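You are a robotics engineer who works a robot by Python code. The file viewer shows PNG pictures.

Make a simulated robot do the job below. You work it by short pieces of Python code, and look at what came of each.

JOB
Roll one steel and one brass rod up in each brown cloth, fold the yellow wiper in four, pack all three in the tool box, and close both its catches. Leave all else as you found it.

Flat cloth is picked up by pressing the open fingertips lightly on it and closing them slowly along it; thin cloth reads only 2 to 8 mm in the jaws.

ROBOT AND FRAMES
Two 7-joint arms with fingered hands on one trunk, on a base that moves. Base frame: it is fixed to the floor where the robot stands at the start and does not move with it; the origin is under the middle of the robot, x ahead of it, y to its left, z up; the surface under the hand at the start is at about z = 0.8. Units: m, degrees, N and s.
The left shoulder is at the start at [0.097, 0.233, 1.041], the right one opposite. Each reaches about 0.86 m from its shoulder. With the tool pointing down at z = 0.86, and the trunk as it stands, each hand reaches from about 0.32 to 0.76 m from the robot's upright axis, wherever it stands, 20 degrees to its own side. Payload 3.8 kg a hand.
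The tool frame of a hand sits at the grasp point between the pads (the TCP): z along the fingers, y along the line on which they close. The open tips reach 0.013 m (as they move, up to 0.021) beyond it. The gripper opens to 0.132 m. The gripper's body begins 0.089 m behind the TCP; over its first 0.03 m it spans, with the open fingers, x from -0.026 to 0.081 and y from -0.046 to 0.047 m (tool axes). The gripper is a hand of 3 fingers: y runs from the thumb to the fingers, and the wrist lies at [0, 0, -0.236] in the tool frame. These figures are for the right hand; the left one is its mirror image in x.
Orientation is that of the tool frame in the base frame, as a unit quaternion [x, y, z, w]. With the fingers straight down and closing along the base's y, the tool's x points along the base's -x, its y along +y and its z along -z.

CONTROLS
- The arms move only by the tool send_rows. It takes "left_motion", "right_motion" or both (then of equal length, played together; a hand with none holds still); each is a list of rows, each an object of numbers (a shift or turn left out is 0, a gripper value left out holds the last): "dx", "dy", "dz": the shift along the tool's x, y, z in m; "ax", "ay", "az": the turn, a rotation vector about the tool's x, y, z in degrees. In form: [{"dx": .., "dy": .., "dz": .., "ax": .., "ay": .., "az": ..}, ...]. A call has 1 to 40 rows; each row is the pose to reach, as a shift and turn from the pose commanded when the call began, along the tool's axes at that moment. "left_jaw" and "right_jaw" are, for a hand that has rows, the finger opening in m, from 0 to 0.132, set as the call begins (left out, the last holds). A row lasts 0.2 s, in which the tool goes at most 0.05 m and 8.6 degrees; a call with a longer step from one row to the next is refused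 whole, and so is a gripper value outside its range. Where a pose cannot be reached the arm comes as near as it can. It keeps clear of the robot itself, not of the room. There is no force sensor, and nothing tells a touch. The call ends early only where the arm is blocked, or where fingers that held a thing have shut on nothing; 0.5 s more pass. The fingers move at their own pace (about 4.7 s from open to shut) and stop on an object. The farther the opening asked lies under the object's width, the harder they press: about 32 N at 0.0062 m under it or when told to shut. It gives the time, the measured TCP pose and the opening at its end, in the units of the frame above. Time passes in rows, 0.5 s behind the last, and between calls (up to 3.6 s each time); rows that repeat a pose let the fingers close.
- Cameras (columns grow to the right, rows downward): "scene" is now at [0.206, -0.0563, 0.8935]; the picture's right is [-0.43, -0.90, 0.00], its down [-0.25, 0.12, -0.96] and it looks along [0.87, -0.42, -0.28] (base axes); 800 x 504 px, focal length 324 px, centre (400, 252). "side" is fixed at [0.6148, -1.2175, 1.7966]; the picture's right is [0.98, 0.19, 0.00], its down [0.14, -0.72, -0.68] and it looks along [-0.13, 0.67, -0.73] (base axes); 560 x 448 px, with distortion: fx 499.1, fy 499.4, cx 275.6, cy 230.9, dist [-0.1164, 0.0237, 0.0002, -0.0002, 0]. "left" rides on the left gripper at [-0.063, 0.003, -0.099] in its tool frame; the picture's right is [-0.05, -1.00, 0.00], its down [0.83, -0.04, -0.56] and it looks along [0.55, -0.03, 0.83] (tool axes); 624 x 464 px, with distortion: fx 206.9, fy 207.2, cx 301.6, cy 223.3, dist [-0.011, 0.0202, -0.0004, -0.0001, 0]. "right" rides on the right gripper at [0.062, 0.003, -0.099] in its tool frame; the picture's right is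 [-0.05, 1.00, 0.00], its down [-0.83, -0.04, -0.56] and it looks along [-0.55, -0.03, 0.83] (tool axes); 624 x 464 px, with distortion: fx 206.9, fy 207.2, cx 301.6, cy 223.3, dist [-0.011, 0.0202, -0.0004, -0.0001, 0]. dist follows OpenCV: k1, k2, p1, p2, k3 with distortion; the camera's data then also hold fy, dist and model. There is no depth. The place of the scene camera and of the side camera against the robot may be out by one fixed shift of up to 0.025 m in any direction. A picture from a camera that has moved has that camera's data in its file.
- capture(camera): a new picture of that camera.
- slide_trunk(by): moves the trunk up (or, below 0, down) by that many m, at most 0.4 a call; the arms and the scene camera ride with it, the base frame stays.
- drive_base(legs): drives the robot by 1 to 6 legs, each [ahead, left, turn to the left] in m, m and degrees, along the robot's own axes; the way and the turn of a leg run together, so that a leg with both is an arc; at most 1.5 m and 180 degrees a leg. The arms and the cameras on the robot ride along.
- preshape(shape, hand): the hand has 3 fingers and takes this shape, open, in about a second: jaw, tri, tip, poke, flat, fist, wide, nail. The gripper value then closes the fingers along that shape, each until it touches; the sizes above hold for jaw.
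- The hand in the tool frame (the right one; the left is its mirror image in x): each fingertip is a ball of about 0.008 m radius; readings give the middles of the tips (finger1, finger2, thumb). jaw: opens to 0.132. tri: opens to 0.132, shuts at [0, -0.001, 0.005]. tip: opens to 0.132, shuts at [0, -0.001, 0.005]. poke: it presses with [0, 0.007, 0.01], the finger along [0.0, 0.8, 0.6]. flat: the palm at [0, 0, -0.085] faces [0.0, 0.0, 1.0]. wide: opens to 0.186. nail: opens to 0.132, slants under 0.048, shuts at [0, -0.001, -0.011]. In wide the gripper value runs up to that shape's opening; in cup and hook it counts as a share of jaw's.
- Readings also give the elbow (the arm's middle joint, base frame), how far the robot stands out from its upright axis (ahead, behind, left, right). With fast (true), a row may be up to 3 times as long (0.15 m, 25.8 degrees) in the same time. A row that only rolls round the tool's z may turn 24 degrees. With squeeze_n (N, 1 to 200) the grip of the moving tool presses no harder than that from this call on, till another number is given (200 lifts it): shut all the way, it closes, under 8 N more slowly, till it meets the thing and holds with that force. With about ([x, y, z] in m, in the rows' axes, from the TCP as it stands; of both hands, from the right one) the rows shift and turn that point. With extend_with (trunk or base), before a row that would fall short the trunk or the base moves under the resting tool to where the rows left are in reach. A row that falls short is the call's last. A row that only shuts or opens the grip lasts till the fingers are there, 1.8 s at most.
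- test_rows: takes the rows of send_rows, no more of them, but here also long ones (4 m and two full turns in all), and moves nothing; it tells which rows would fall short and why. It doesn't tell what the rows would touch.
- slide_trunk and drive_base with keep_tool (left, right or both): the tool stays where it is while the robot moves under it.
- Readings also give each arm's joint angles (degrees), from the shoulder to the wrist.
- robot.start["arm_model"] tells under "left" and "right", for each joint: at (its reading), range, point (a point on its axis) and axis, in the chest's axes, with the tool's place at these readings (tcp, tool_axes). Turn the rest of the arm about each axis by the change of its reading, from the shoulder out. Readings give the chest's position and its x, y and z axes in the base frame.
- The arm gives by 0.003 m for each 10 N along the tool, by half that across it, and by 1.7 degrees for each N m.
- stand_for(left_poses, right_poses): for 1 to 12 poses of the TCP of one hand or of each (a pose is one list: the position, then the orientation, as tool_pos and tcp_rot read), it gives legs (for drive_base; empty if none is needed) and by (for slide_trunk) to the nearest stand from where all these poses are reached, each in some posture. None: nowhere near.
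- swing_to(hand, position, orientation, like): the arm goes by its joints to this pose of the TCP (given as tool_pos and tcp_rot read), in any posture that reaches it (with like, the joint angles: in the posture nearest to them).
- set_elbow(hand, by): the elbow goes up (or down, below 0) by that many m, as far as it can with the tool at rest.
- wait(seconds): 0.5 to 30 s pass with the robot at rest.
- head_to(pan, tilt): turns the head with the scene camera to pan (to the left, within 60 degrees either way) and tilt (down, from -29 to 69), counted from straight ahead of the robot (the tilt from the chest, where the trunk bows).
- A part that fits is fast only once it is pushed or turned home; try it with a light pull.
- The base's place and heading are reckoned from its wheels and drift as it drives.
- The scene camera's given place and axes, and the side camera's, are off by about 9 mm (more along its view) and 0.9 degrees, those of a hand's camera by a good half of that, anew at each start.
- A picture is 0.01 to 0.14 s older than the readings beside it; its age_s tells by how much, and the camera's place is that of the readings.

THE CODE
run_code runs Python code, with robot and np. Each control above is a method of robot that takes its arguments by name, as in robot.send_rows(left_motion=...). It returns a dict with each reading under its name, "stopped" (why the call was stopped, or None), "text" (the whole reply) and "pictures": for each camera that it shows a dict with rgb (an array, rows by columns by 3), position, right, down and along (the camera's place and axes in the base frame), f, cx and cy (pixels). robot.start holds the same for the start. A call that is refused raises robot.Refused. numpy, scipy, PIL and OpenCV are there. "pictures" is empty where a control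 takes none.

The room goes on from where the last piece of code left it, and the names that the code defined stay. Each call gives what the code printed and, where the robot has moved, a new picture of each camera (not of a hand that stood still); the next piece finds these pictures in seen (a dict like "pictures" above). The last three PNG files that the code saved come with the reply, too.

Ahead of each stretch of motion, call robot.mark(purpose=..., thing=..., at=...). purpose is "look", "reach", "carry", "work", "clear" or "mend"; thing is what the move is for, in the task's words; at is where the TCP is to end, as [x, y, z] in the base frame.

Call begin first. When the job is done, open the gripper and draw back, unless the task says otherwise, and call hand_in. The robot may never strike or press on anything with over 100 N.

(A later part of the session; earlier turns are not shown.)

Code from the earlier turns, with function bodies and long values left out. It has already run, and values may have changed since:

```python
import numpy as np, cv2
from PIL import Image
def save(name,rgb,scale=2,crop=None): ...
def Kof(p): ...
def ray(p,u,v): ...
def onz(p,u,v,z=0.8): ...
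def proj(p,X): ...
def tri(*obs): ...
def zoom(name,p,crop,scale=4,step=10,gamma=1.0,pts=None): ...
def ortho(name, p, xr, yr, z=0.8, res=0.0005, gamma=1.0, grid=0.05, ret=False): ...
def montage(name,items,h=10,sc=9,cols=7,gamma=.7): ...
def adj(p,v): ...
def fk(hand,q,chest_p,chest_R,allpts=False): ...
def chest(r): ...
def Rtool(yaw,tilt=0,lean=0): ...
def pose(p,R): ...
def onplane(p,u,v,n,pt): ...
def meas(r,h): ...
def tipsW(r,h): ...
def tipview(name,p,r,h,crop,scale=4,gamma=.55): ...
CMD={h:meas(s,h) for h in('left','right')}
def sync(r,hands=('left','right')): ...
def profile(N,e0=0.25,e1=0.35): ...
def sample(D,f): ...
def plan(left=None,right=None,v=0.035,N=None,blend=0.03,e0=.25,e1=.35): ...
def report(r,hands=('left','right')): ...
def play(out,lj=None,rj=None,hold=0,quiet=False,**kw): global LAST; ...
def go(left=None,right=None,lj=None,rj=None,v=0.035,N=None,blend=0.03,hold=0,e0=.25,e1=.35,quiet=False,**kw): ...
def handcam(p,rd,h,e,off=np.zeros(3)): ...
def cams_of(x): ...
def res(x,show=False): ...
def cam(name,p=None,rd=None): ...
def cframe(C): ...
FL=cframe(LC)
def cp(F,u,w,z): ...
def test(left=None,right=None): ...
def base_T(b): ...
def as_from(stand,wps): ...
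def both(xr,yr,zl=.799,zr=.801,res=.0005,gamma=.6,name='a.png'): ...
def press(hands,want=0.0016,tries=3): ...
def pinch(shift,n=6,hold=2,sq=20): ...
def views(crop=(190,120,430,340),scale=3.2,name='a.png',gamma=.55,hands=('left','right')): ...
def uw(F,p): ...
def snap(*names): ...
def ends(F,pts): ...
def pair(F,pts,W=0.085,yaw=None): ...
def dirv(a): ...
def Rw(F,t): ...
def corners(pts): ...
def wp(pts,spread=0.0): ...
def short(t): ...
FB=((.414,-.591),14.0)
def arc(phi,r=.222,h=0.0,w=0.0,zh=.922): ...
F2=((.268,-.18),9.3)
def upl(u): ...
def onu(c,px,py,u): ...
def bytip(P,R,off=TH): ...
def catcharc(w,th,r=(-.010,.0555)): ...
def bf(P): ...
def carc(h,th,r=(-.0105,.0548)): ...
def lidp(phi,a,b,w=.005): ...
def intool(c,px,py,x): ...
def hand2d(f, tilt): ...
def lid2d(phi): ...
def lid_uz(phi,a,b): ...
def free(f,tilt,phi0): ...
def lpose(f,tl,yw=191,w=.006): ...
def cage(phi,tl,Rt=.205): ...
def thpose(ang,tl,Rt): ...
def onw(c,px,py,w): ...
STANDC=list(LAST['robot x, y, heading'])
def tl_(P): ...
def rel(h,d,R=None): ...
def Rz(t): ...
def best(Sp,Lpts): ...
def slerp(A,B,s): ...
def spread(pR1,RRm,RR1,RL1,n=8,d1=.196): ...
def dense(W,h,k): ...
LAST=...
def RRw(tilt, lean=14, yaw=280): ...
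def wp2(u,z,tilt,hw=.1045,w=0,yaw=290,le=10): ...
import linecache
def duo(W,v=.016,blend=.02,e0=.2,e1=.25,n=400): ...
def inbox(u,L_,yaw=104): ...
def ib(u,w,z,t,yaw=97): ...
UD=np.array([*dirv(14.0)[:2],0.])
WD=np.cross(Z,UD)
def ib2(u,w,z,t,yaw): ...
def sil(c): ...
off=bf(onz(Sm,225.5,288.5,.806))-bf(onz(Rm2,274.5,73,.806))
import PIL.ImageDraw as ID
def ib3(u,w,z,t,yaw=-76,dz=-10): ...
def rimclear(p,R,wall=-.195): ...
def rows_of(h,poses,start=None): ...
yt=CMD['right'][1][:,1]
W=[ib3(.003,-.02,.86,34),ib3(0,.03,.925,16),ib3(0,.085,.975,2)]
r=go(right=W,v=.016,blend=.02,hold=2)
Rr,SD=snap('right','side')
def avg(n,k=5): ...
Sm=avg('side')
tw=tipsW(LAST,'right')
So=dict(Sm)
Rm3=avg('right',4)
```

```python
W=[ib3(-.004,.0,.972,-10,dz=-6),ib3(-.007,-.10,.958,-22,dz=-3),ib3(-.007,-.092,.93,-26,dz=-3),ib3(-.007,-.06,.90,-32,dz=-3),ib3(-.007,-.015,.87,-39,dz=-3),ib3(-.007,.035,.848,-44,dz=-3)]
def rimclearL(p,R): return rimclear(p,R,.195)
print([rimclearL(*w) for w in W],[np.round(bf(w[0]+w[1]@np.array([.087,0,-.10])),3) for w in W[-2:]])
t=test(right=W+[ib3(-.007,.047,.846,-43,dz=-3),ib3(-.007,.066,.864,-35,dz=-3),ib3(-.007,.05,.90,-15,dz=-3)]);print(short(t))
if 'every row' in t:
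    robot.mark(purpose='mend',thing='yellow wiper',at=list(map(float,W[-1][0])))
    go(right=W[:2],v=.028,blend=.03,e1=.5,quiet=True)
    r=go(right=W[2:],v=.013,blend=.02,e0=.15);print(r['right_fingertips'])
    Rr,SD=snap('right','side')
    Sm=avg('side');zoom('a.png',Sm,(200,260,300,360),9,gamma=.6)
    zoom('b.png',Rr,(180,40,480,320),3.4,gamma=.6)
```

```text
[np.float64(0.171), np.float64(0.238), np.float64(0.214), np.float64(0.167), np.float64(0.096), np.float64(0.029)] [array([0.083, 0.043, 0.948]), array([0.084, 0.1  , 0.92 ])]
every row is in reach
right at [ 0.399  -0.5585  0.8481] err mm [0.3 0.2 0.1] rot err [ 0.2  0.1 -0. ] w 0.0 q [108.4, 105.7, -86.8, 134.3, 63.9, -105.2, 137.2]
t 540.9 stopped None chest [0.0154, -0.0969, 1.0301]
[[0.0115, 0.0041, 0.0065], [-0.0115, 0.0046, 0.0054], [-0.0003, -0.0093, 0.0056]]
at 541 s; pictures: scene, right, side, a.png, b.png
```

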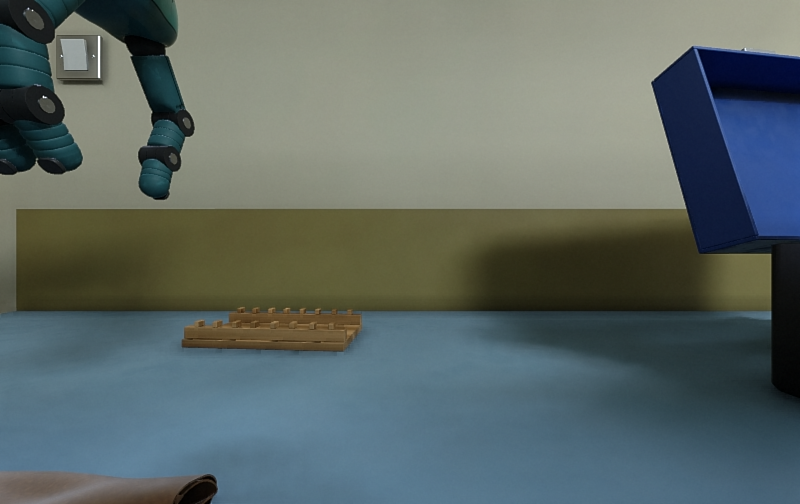

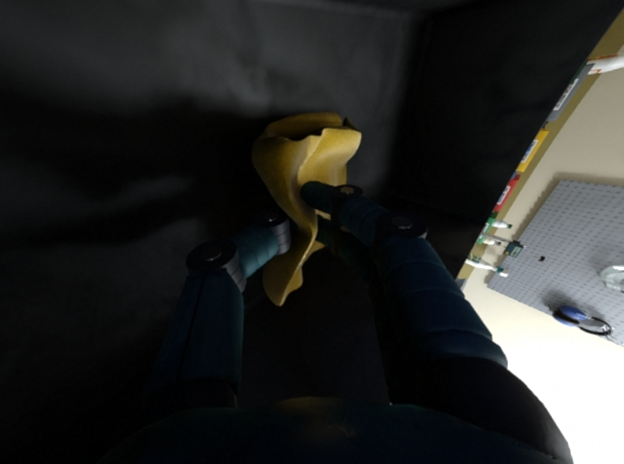

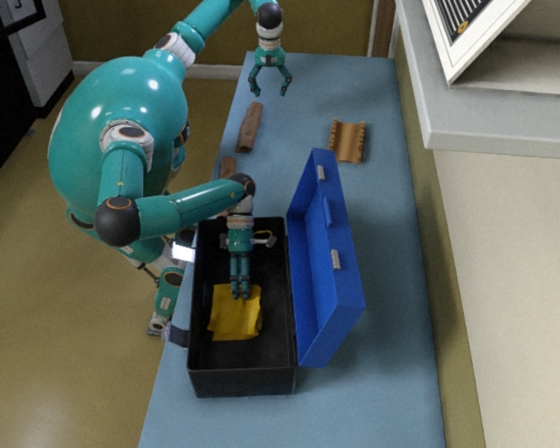

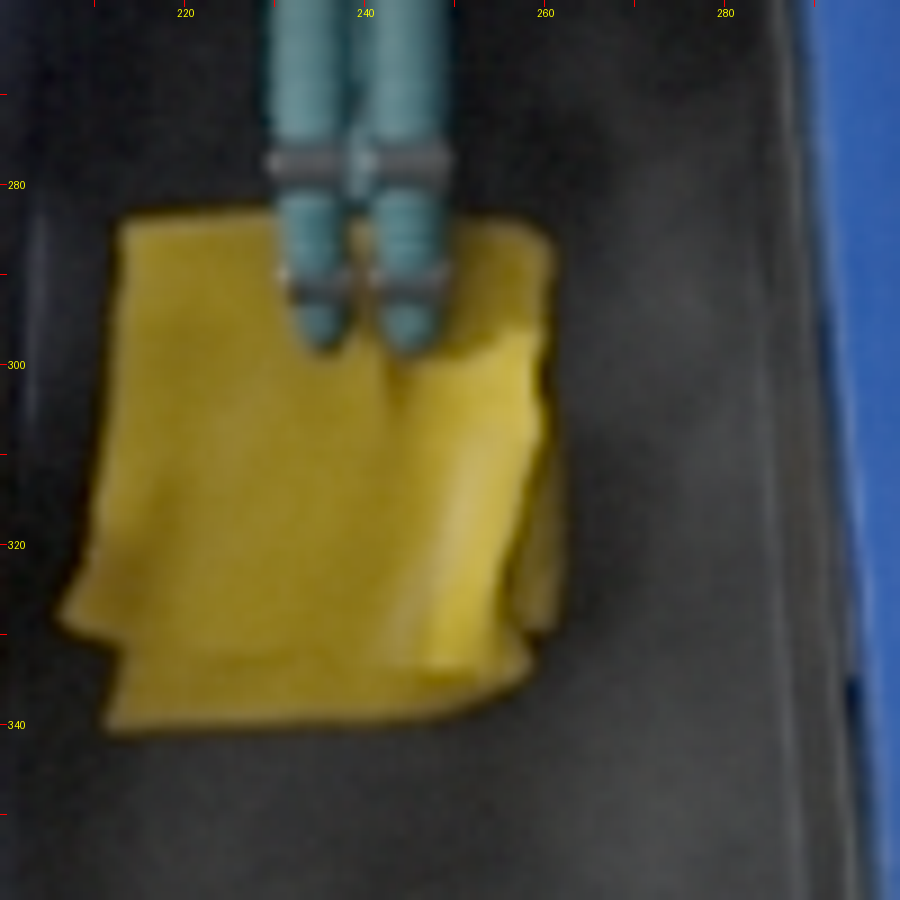

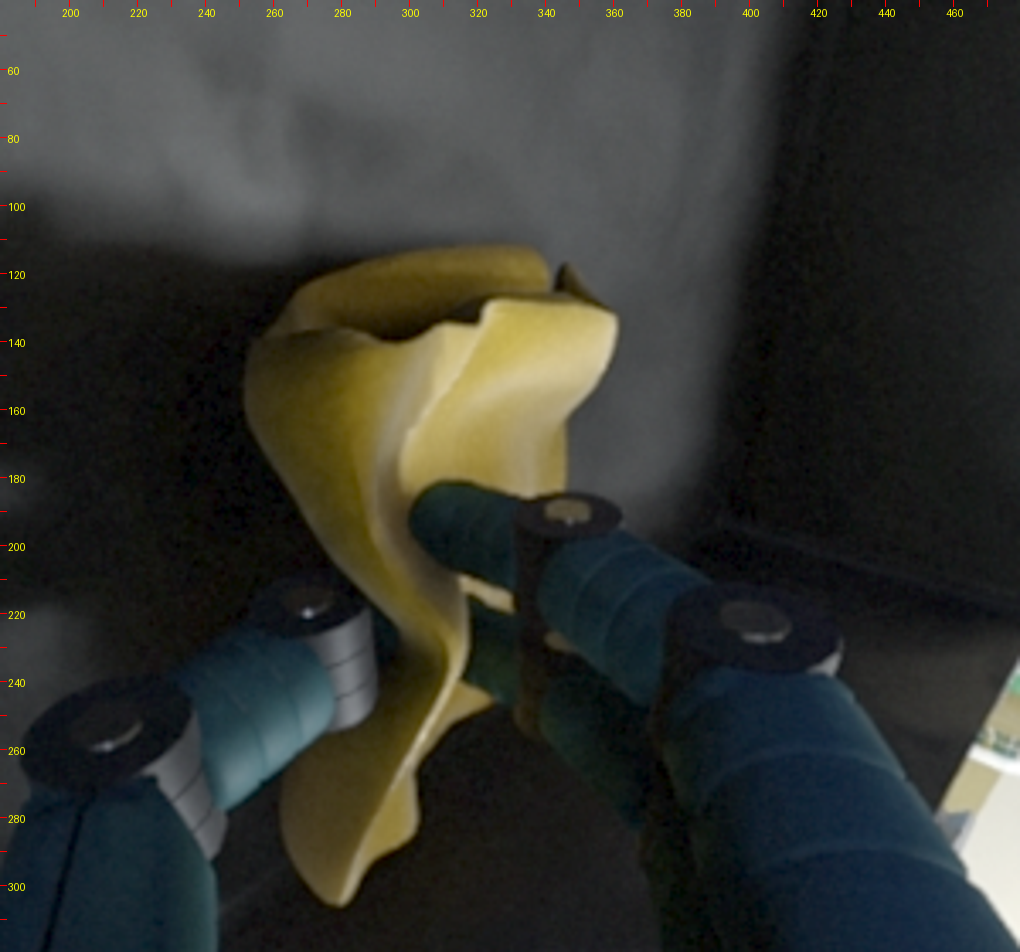

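```python
Rl=[ib3(-.007,w,z,-44,dz=-3) for w,z in((.038,.846),(.041,.844),(.044,.843),(.047,.843))]
print([rimclearL(*w) for w in Rl])
Wd=[ib3(-.007,.068,.862,-35,dz=-3),ib3(-.008,.05,.895,-18,-95,dz=-3),ib3(-.008,-.01,.915,0,-140,dz=0),ib3(-.008,-.04,.90,0,-166,dz=0)]
t=test(right=Rl+Wd);print(short(t))
Wd2=[ib3(-.007,.068,.862,-35,dz=-3),ib3(-.008,.05,.895,-18,-60,dz=-3),ib3(-.008,-.01,.915,0,-15,dz=0),ib3(-.008,-.04,.90,0,14,dz=0)]
print(short(test(right=Rl+Wd2)))
```

```text
[np.float64(0.026), np.float64(0.022), np.float64(0.019), np.float64(0.017)]
every row is in reach
every row is in reach
at 541 s; pictures: scene, side
```

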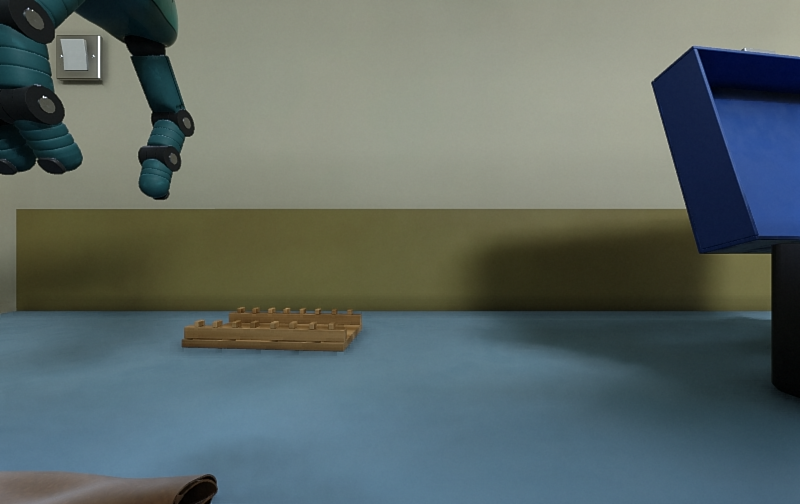

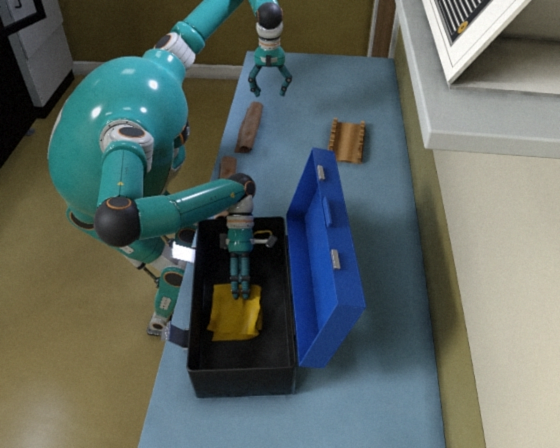

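```python
robot.mark(purpose='mend',thing='yellow wiper',at=list(map(float,cp(FB,-.008,-.02,.89))))
play({'right':Rl},rj=.022,quiet=True)
Wd2=[ib3(-.007,.068,.862,-35,dz=-3),ib3(-.008,.055,.897,-18,-55,dz=-3),ib3(-.008,.0,.905,-3,-5,dz=0),ib3(-.008,-.025,.89,0,14,dz=0)]
r=go(right=Wd2,v=.025,blend=.02)
Rr=avg('right',3);Sm=avg('side');zoom('a.png',Sm,(195,265,285,355),10,gamma=.6)
zoom('b.png',Rr,(160,20,460,300),3.4,gamma=.6)
```

```text
right at [ 0.4123 -0.6172  0.8901] err mm [ 0.  -0.   0.1] rot err [-0.1 -0.3 -0. ] w 0.0219 q [118.6, 120.0, -88.2, 98.7, 105.1, -89.5, -4.7]
t 546.5 stopped None chest [0.0154, -0.0969, 1.03]
at 546 s; pictures: scene, right, side, a.png, b.png
```

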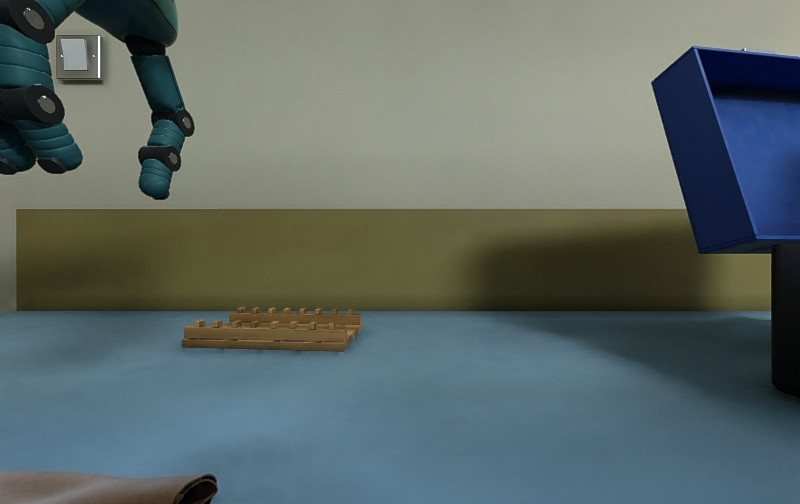

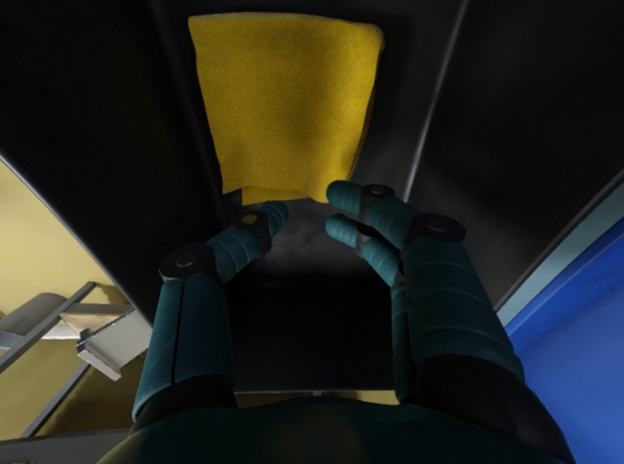

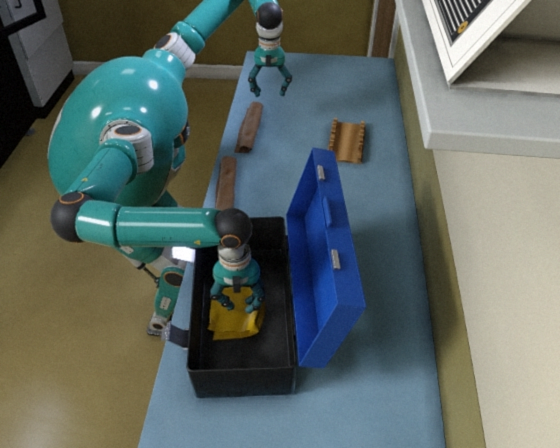

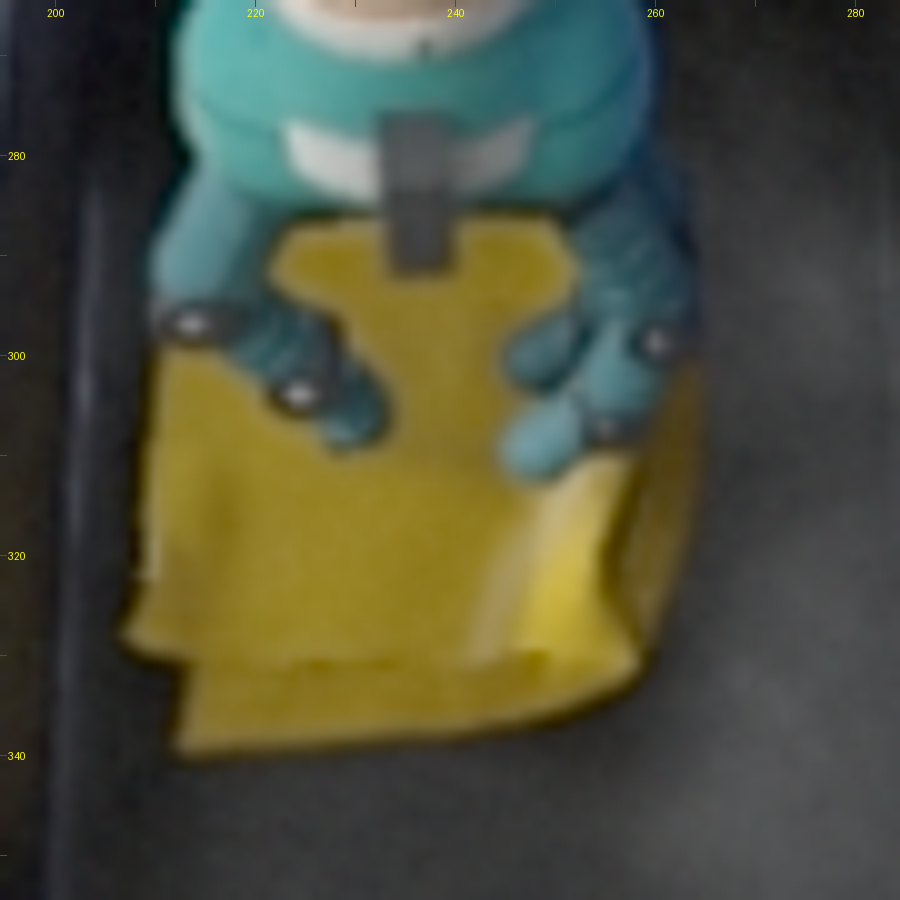

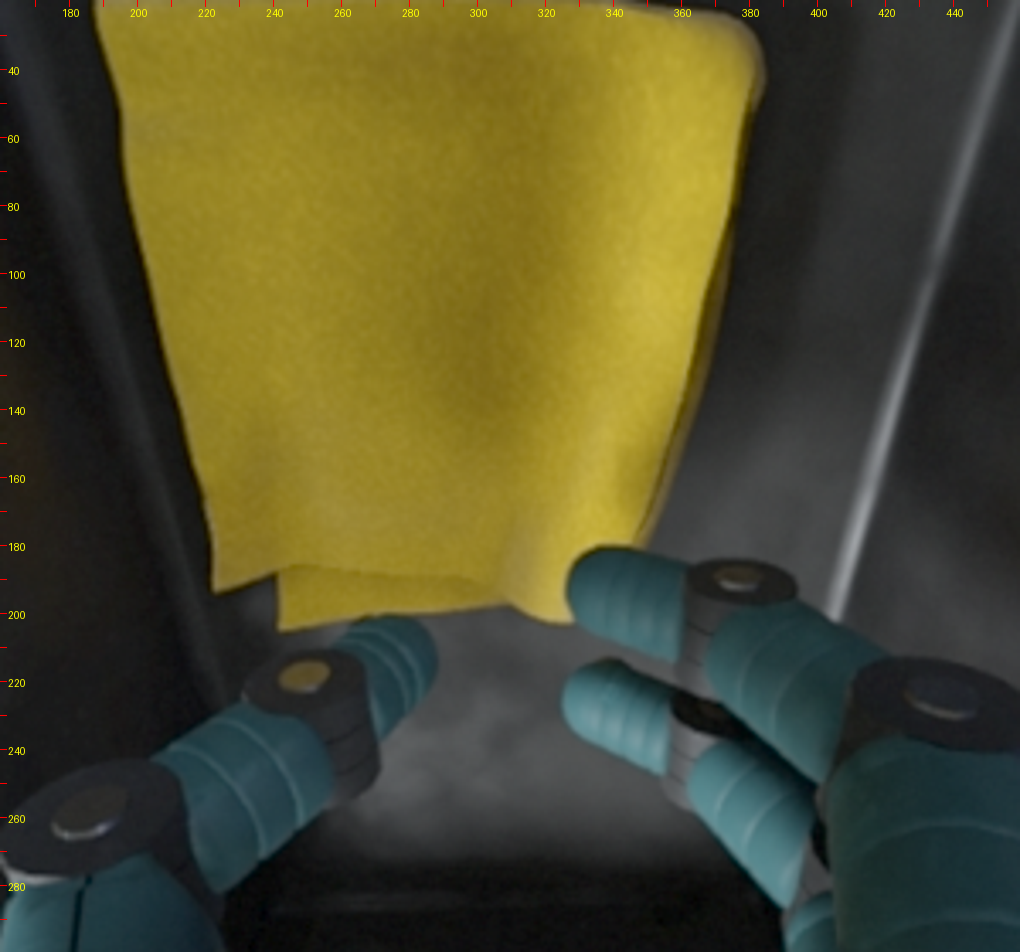

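```python
So=dict(Sm);So['position']=np.array(Sm['position'])-(off[0]*UD+off[1]*WD)
for nm,s,q in(('outer corner',(206.5,328),(222.5,194)),('inner corner',(212.3,340),(242,205.5)),('fin top',(252,327),(330,203)),('fin top2',(255,322),(338,200))):
    X,e=tri((So,*s),(Rr,*q));print(nm,np.round(bf(X),3),e)
for nm,q,z in(('ridge near',(188,17),.82),('ridge mid',(290,12),.82),('ridge far',(380,28),.82),('far edge',(366,130),.812),('far edge',(351,175),.812),('hem',(305,190),.812),('inner',(242,205.5),.808)):
    print(nm,np.round(bf(onz(Rr,*q,z)),3))
print([np.round(bf(t),4) for t in tipsW(LAST,'right')])
def orthoB(name,c,ur,wr,z,res=.00025,gamma=.6):
    us=np.arange(ur[1],ur[0],-res);ws=np.arange(wr[1],wr[0],-res);UU,WW=np.meshgrid(us,ws,indexing='ij')
    P=np.array([cp(FB,0,0,z)])+np.outer(UU.ravel(),UD)+np.outer(WW.ravel(),WD)
    q=proj(c,P).astype(np.float32);im=cv2.remap(np.asarray(c['rgb']).astype(np.uint8),q[:,0].reshape(UU.shape),q[:,1].reshape(UU.shape),cv2.INTER_CUBIC)
    im=Image.fromarray((255*(im/255.)**gamma).astype(np.uint8));d=ID.Draw(im,'RGBA')
    for u in np.arange(-.2,.2,.025): y=(ur[1]-u)/res;d.line([0,y,im.width,y],fill=(255,255,255,70));d.text((2,y-11),'u%.3f'%u,fill=(255,255,0))
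    for w in np.arange(-.3,.3,.025): x=(wr[1]-w)/res;d.line([x,0,x,im.height],fill=(255,255,255,70));d.text((x+2,2),'w%.3f'%w,fill=(255,255,0))
    im.save(name)
orthoB('a.png',Rr,(-.11,.11),(-.11,.11),.812);orthoB('b.png',So,(-.11,.11),(-.11,.11),.812)
```

```text
outer corner [-0.084 -0.04   0.822] [0.0003, 0.0003]
inner corner [-0.073 -0.062  0.806] [0.0009, 0.0009]
fin top [ 0.016 -0.05   0.831] [0.0026, 0.0026]
fin top2 [ 0.022 -0.043  0.84 ] [0.0034, 0.0034]
ridge near [-0.072  0.074  0.82 ]
ridge mid [-0.012  0.073  0.82 ]
ridge far [0.042 0.064 0.82 ]
far edge [0.044 0.005 0.812]
far edge [ 0.034 -0.033  0.812]
hem [-0.008 -0.045  0.812]
inner [-0.073 -0.061  0.808]
[array([ 0.0112, -0.0135,  0.8849]), array([ 0.0112, -0.0372,  0.8856]), array([-0.0282, -0.0251,  0.8863])]
at 546 s; pictures: a.png, b.png
```

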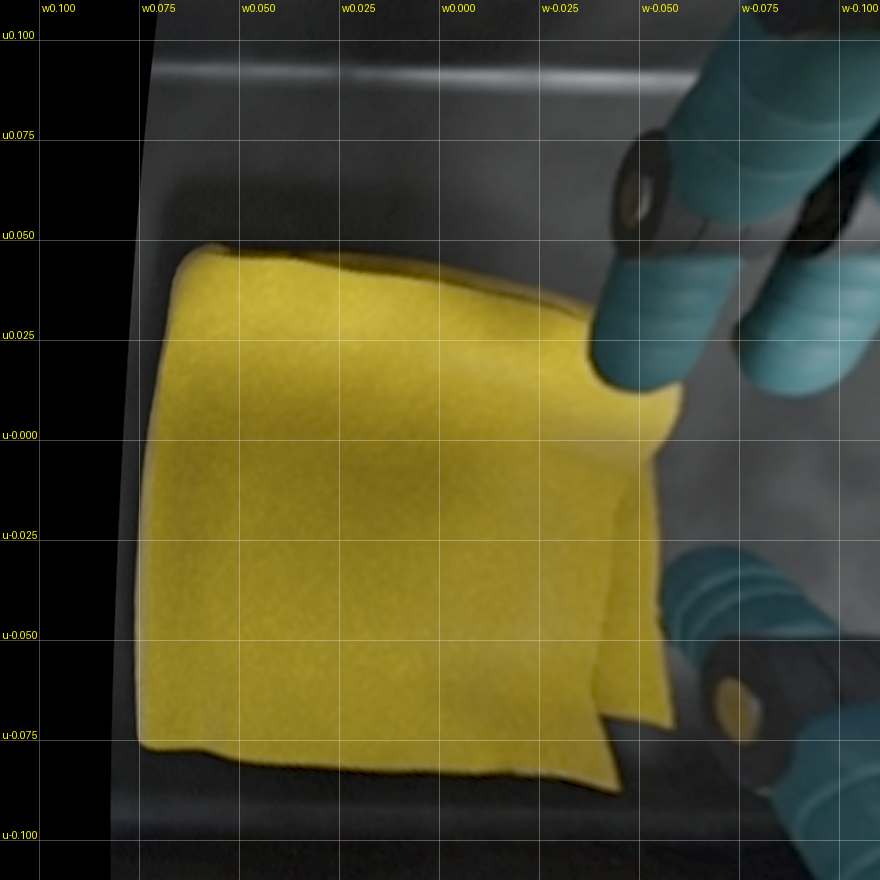

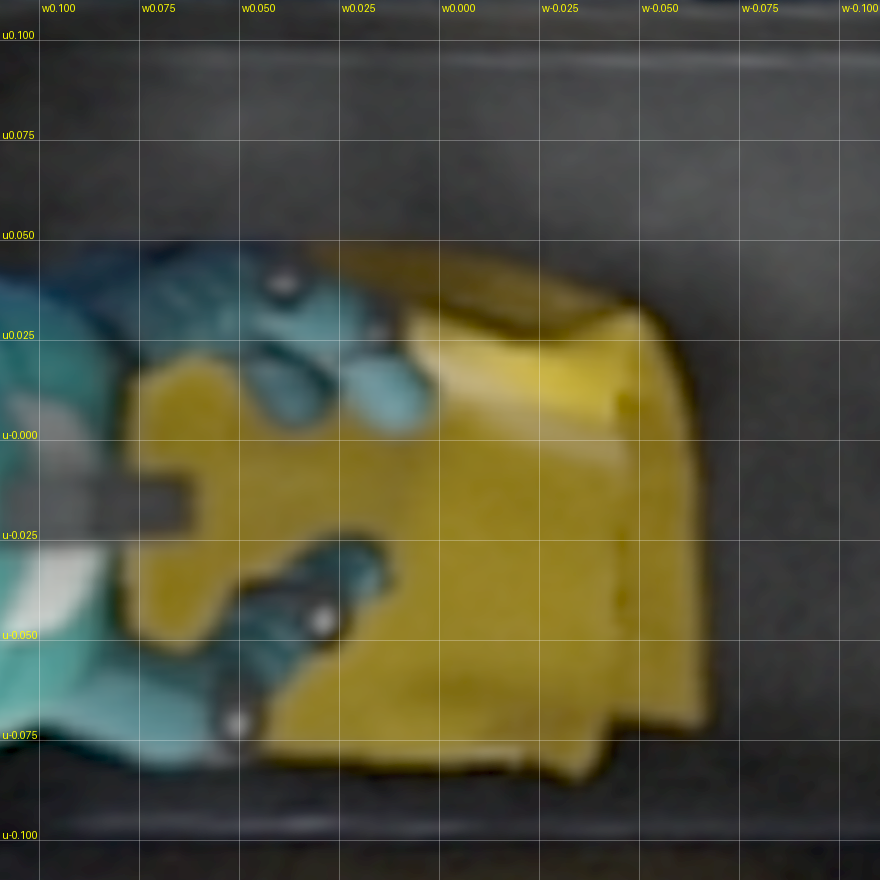

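```python
Rv=Rtool(14)
W=[(cp(FB,-.024,-.026,.845),Rv),(cp(FB,-.02,-.026,.834),Rv),(cp(FB,-.002,-.026,.829),Rv),(cp(FB,.008,-.026,.8225),Rv)]
robot.mark(purpose='mend',thing='yellow wiper',at=list(map(float,W[-1][0])))
r=go(right=W,v=.014,blend=.008,e1=.6,hold=2)
Rr=avg('right',3);Sm=avg('side');zoom('a.png',Sm,(195,265,285,355),10,gamma=.6)
zoom('b.png',Rr,(100,20,460,300),3,gamma=.6)
```

```text
right at [ 0.4276 -0.6143  0.8231] err mm [-0.5 -0.   0.6] rot err [ 0.  -0.2 -0.1] w 0.0217 q [119.0, 116.2, -100.1, 98.4, 103.6, -77.7, -4.1]
t 549.2 stopped None chest [0.0153, -0.0969, 1.0311]
at 549 s; pictures: scene, right, side, a.png, b.png
```

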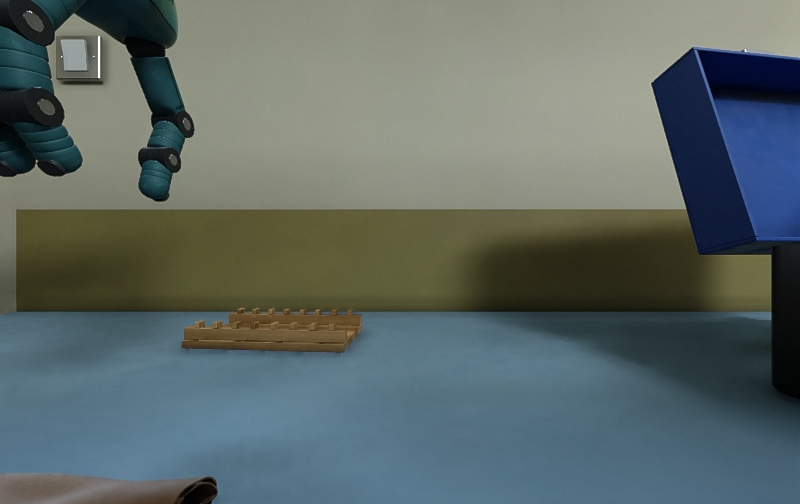

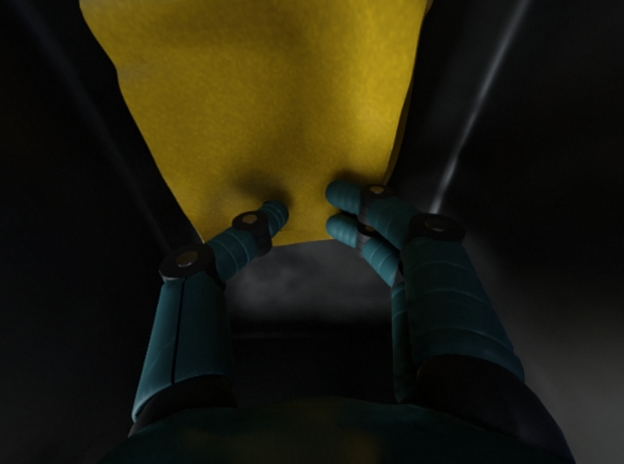

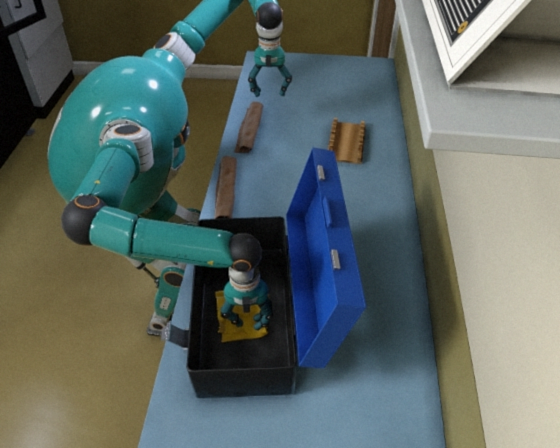

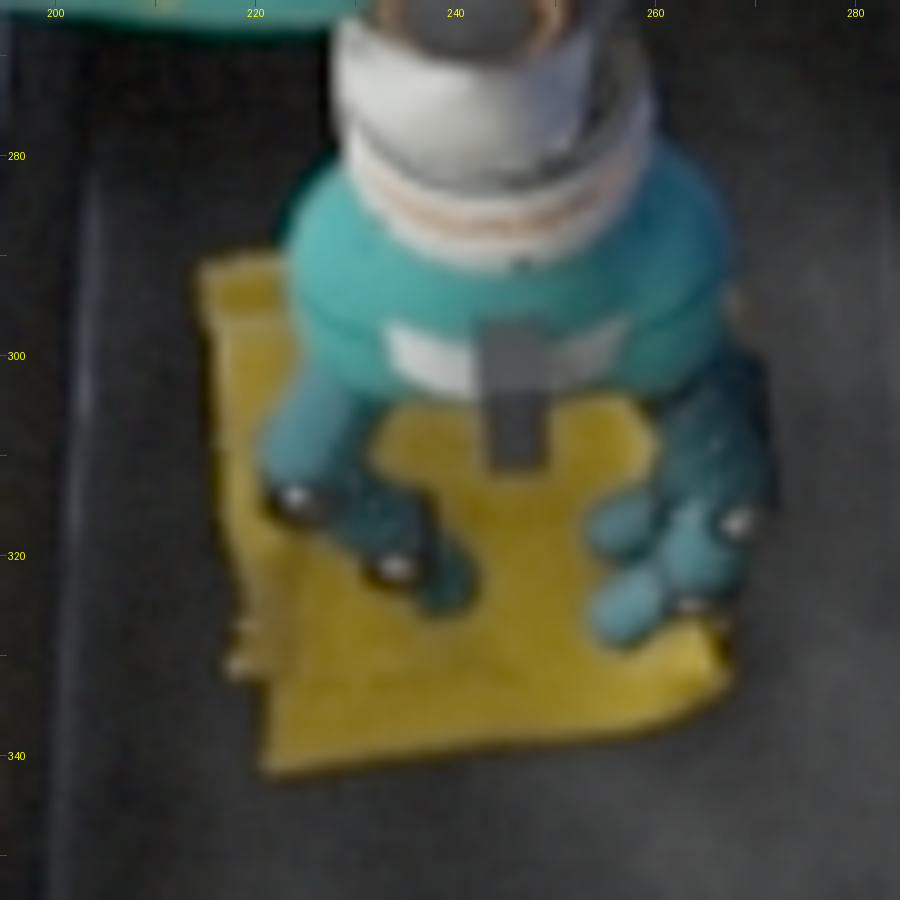

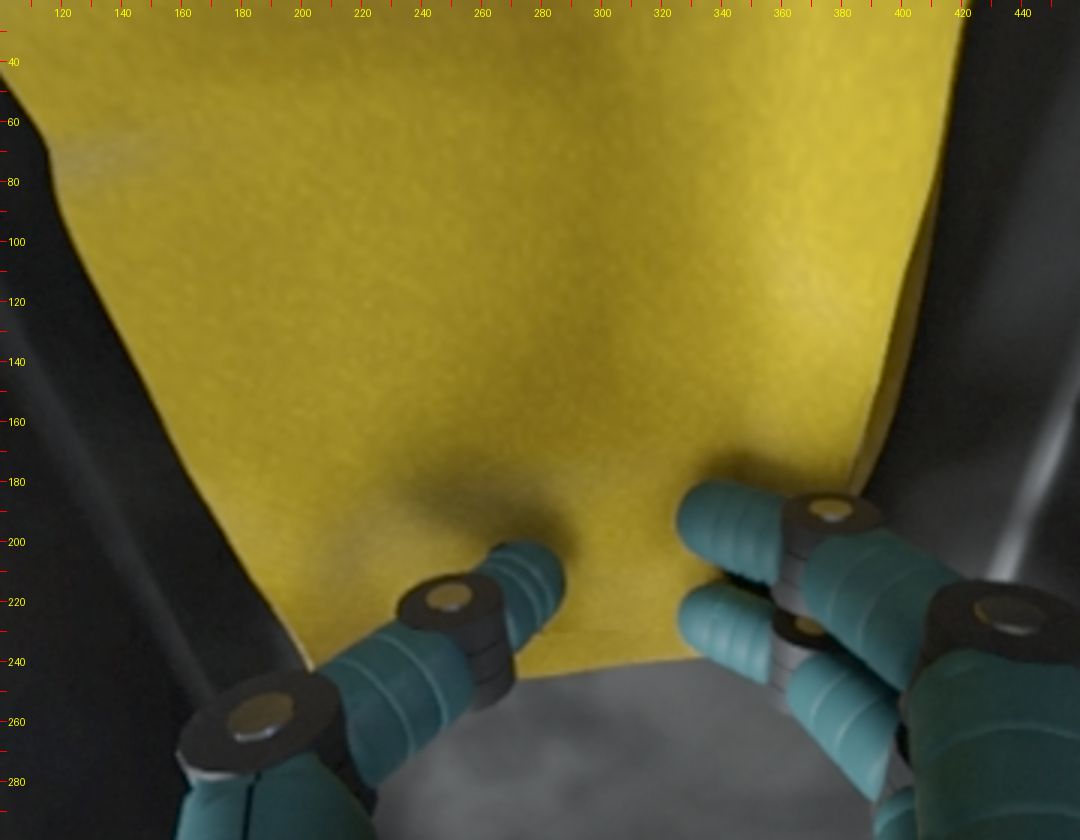

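```python
r=go(right=[(cp(FB,.006,-.026,.845),Rv),(cp(FB,.012,-.024,.868),Rv)],v=.014,blend=.01)
Rr=avg('right',3);Sm=avg('side');zoom('a.png',Sm,(200,270,290,360),10,gamma=.6)
zoom('b.png',Rr,(140,20,460,300),3.2,gamma=.6)
```

```text
right at [ 0.4317 -0.6111  0.8682] err mm [0.3 0.3 0.2] rot err [-0.1 -0.3 -0. ] w 0.0222 q [121.2, 116.4, -94.2, 96.9, 104.2, -85.8, -3.8]
t 550.7 stopped None chest [0.0153, -0.0969, 1.0311]
at 551 s; pictures: scene, right, side, a.png, b.png
```

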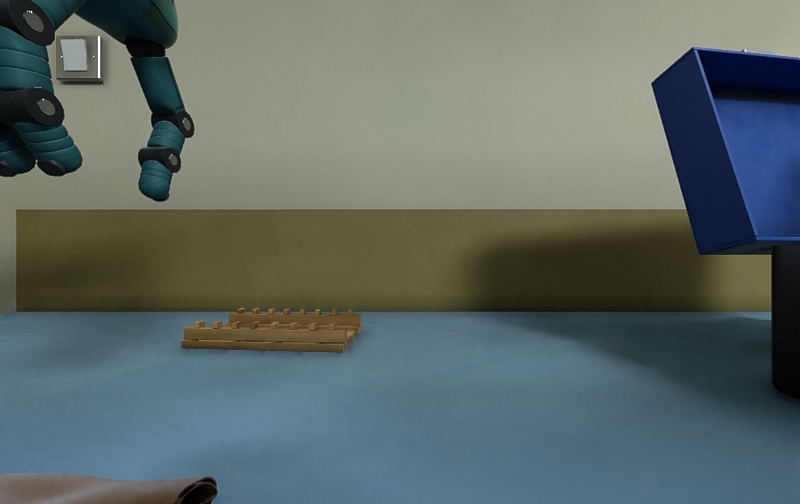

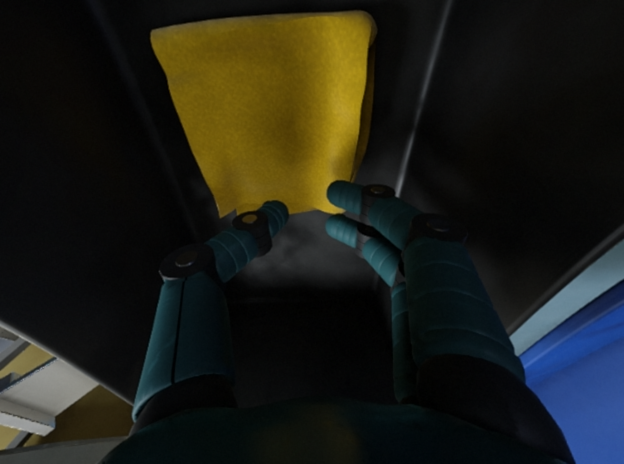

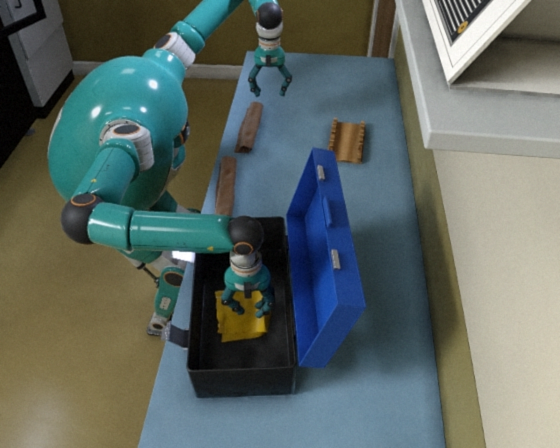

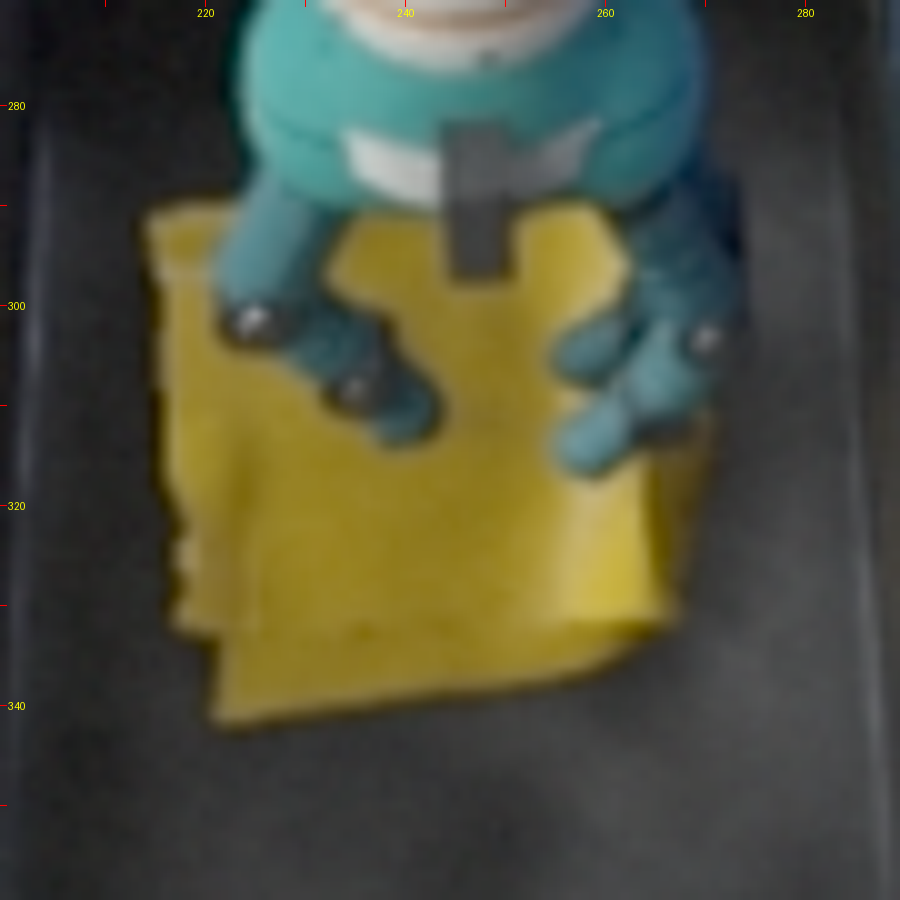

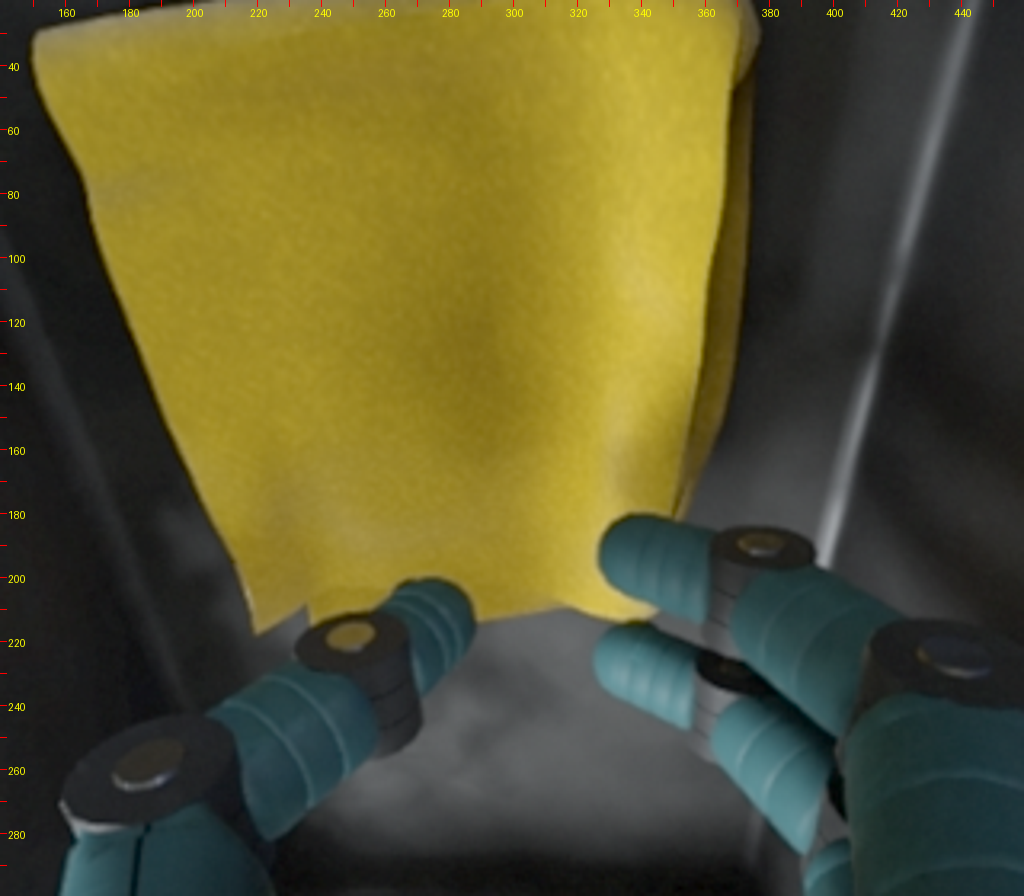

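```python
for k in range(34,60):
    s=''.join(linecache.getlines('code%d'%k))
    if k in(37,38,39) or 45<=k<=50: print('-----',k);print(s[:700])
F1=((float(cp(FL,-.088,0,0)[0]),float(cp(FL,-.088,0,0)[1])),4.0);print(F1)
print(LAST['robot x, y, heading'],LAST['stands out'])
A=ends(F1,[(0,.102,.95,0),(0,.102,.815,0),(0,.0955,1.0,0)])
for st in((-.09,.09,4.4),(-.10,.0,8),(-.10,.09,4.4),(-.12,.05,4.4),(-.09,-.05,4.4),(-.07,-.10,10)):
    print(st,short(test(left=as_from(st,A['left']),right=as_from(st,A['right'])))[:200])
```

```text
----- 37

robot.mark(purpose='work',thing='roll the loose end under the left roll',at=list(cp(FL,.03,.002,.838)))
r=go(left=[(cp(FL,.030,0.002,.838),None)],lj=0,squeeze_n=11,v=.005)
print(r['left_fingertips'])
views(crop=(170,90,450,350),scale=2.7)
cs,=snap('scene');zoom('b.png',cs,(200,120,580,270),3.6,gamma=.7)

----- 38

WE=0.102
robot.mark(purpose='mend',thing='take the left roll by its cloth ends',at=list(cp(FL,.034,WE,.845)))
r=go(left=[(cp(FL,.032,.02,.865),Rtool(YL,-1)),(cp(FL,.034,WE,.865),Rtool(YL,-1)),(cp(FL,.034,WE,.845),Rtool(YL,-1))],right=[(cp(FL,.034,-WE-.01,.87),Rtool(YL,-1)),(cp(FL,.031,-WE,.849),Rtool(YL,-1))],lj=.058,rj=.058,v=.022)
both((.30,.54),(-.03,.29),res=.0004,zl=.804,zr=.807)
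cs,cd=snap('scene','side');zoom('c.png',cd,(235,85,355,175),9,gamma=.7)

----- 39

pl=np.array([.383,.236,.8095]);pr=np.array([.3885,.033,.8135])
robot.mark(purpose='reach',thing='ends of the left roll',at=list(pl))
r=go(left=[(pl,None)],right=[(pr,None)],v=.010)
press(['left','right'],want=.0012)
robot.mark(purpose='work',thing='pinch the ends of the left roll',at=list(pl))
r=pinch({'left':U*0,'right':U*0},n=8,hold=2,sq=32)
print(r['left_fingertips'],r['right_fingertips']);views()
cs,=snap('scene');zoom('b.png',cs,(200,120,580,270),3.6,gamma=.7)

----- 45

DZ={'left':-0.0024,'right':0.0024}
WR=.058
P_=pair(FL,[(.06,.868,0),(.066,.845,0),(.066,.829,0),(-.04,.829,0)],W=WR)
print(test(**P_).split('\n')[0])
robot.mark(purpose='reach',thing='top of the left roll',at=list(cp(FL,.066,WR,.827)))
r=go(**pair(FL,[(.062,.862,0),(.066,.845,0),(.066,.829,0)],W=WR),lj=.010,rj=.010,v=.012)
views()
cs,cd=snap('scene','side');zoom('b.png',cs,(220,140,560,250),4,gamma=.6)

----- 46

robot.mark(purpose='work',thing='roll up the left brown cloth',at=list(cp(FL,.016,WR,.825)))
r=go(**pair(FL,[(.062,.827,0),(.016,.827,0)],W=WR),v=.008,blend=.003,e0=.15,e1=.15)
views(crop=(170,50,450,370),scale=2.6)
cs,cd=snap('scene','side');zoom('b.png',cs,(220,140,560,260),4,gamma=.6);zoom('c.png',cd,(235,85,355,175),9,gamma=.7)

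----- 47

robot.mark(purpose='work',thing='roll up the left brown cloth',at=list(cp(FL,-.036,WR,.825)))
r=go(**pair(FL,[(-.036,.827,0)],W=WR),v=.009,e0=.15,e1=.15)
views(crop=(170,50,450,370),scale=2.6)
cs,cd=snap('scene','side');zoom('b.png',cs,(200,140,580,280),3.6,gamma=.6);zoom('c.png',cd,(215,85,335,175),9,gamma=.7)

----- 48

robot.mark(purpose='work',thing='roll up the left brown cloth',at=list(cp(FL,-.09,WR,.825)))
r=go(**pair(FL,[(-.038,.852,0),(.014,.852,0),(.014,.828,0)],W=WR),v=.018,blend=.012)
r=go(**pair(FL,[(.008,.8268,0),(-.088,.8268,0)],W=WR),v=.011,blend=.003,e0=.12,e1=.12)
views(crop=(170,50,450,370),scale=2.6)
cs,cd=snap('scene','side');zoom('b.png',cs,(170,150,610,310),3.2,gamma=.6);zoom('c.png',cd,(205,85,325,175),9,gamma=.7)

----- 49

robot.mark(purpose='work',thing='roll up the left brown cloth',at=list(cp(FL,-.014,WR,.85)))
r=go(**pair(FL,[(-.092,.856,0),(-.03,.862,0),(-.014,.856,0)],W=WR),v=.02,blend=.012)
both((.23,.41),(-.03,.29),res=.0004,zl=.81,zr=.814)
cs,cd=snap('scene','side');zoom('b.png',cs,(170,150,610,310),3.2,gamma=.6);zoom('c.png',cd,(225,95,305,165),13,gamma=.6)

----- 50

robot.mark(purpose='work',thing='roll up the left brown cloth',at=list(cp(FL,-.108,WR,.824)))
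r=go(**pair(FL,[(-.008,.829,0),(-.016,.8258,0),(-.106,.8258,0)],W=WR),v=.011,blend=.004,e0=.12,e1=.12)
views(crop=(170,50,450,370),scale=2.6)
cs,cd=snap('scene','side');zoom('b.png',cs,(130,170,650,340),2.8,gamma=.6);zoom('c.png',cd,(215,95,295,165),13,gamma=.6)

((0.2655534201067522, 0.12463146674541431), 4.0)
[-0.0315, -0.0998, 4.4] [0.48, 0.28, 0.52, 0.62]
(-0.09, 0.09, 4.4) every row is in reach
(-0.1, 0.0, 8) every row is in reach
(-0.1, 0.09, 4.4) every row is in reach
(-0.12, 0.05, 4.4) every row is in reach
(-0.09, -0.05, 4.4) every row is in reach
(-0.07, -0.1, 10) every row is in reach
at 551 s; pictures: scene, side
```

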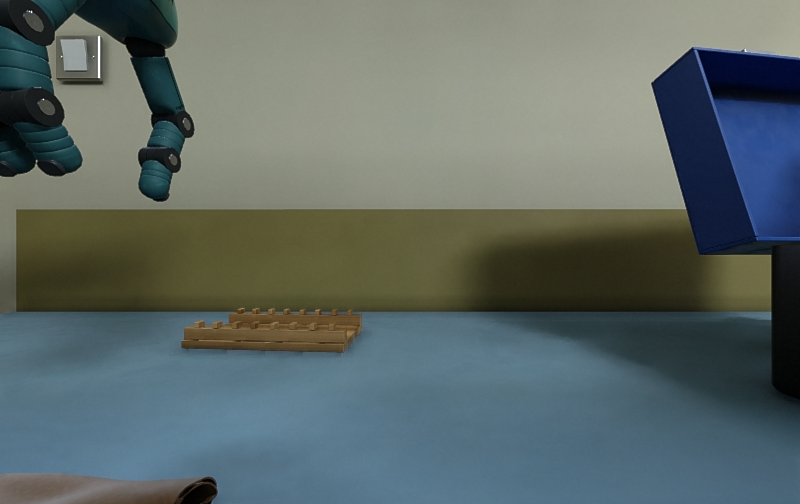

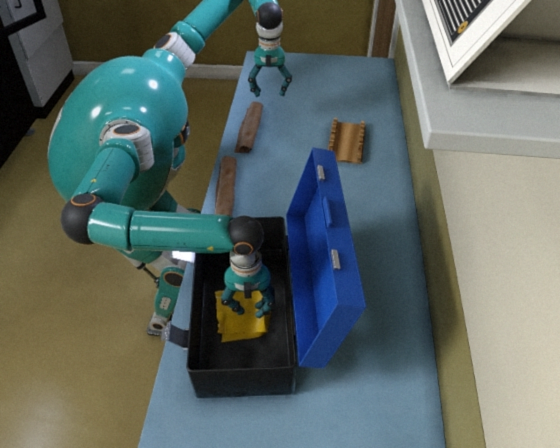

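```python
def shiftF(F,u,w): p=cp(F,u,w,0);return ((p[0],p[1]),F[1])
A2=ends(F2,[(0,.102,.95,0),(0,.102,.815,0),(0,.0955,1.0,0)])
B=ends(shiftF(FB,0,.008),[(0,.0955,1.0,0),(.03,.0955,.95,0),(.03,.099,.838,0)])
cur=LAST['robot x, y, heading']
for st in(cur,(-.07,-.10,4.4),(-.09,-.2,4.4),(-.09,-.25,0),(-.09,-.3,0),(-.10,-.36,4.4),(-.12,-.45,5),STANDC):
    res=[]
    for nm,Q in(('r1',A),('r2',A2),('box',B)):
        t=test(left=as_from(st,Q['left']),right=as_from(st,Q['right']));res.append(nm+(' ok' if 'every row' in t else ' NO:'+short(t)[:90]))
    print(st,res)
```

```text
[-0.0315, -0.0998, 4.4] ['r1 ok', 'r2 ok', 'box NO:left hand would fall short: row 1, 2, 3 (row 1: the arm is stretched; short by 0.138 m and']
(-0.07, -0.1, 4.4) ['r1 ok', 'r2 ok', 'box NO:left hand would fall short: row 1, 2, 3 (row 1: the arm is stretched; short by 0.159 m and']
(-0.09, -0.2, 4.4) ['r1 ok', 'r2 ok', 'box NO:left hand would fall short: row 1, 2, 3 (row 1: the arm is stretched; short by 0.081 m and']
(-0.09, -0.25, 0) ['r1 ok', 'r2 ok', 'box NO:left hand would fall short: row 1, 2, 3 (row 1: the arm is stretched; short by 0.02 m and ']
(-0.09, -0.3, 0) ['r1 NO:right hand would fall short: row 1, 3 (row 1: joint 2 at its end (1 is at the shoulder); s', 'r2 ok', 'box NO:right hand would fall short: row 1, 2, 3 (row 1: joint 2, 7 at its end (1 is at the should']
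(-0.1, -0.36, 4.4) ['r1 NO:right hand would fall short: row 1, 2, 3 (row 1: the arm is stretched; short by 0.062 m an', 'r2 ok', 'box ok']
(-0.12, -0.45, 5) ['r1 NO:right hand would fall short: row 1, 2, 3 (row 1: the arm is stretched; short by 0.161 m an', 'r2 ok', 'box ok']
[-0.1448, -0.5103, 6.6] ['r1 NO:right hand would fall short: row 1, 2, 3 (row 1: the arm is stretched; short by 0.228 m an', 'r2 ok', 'box ok']
at 551 s; pictures: scene, side
```

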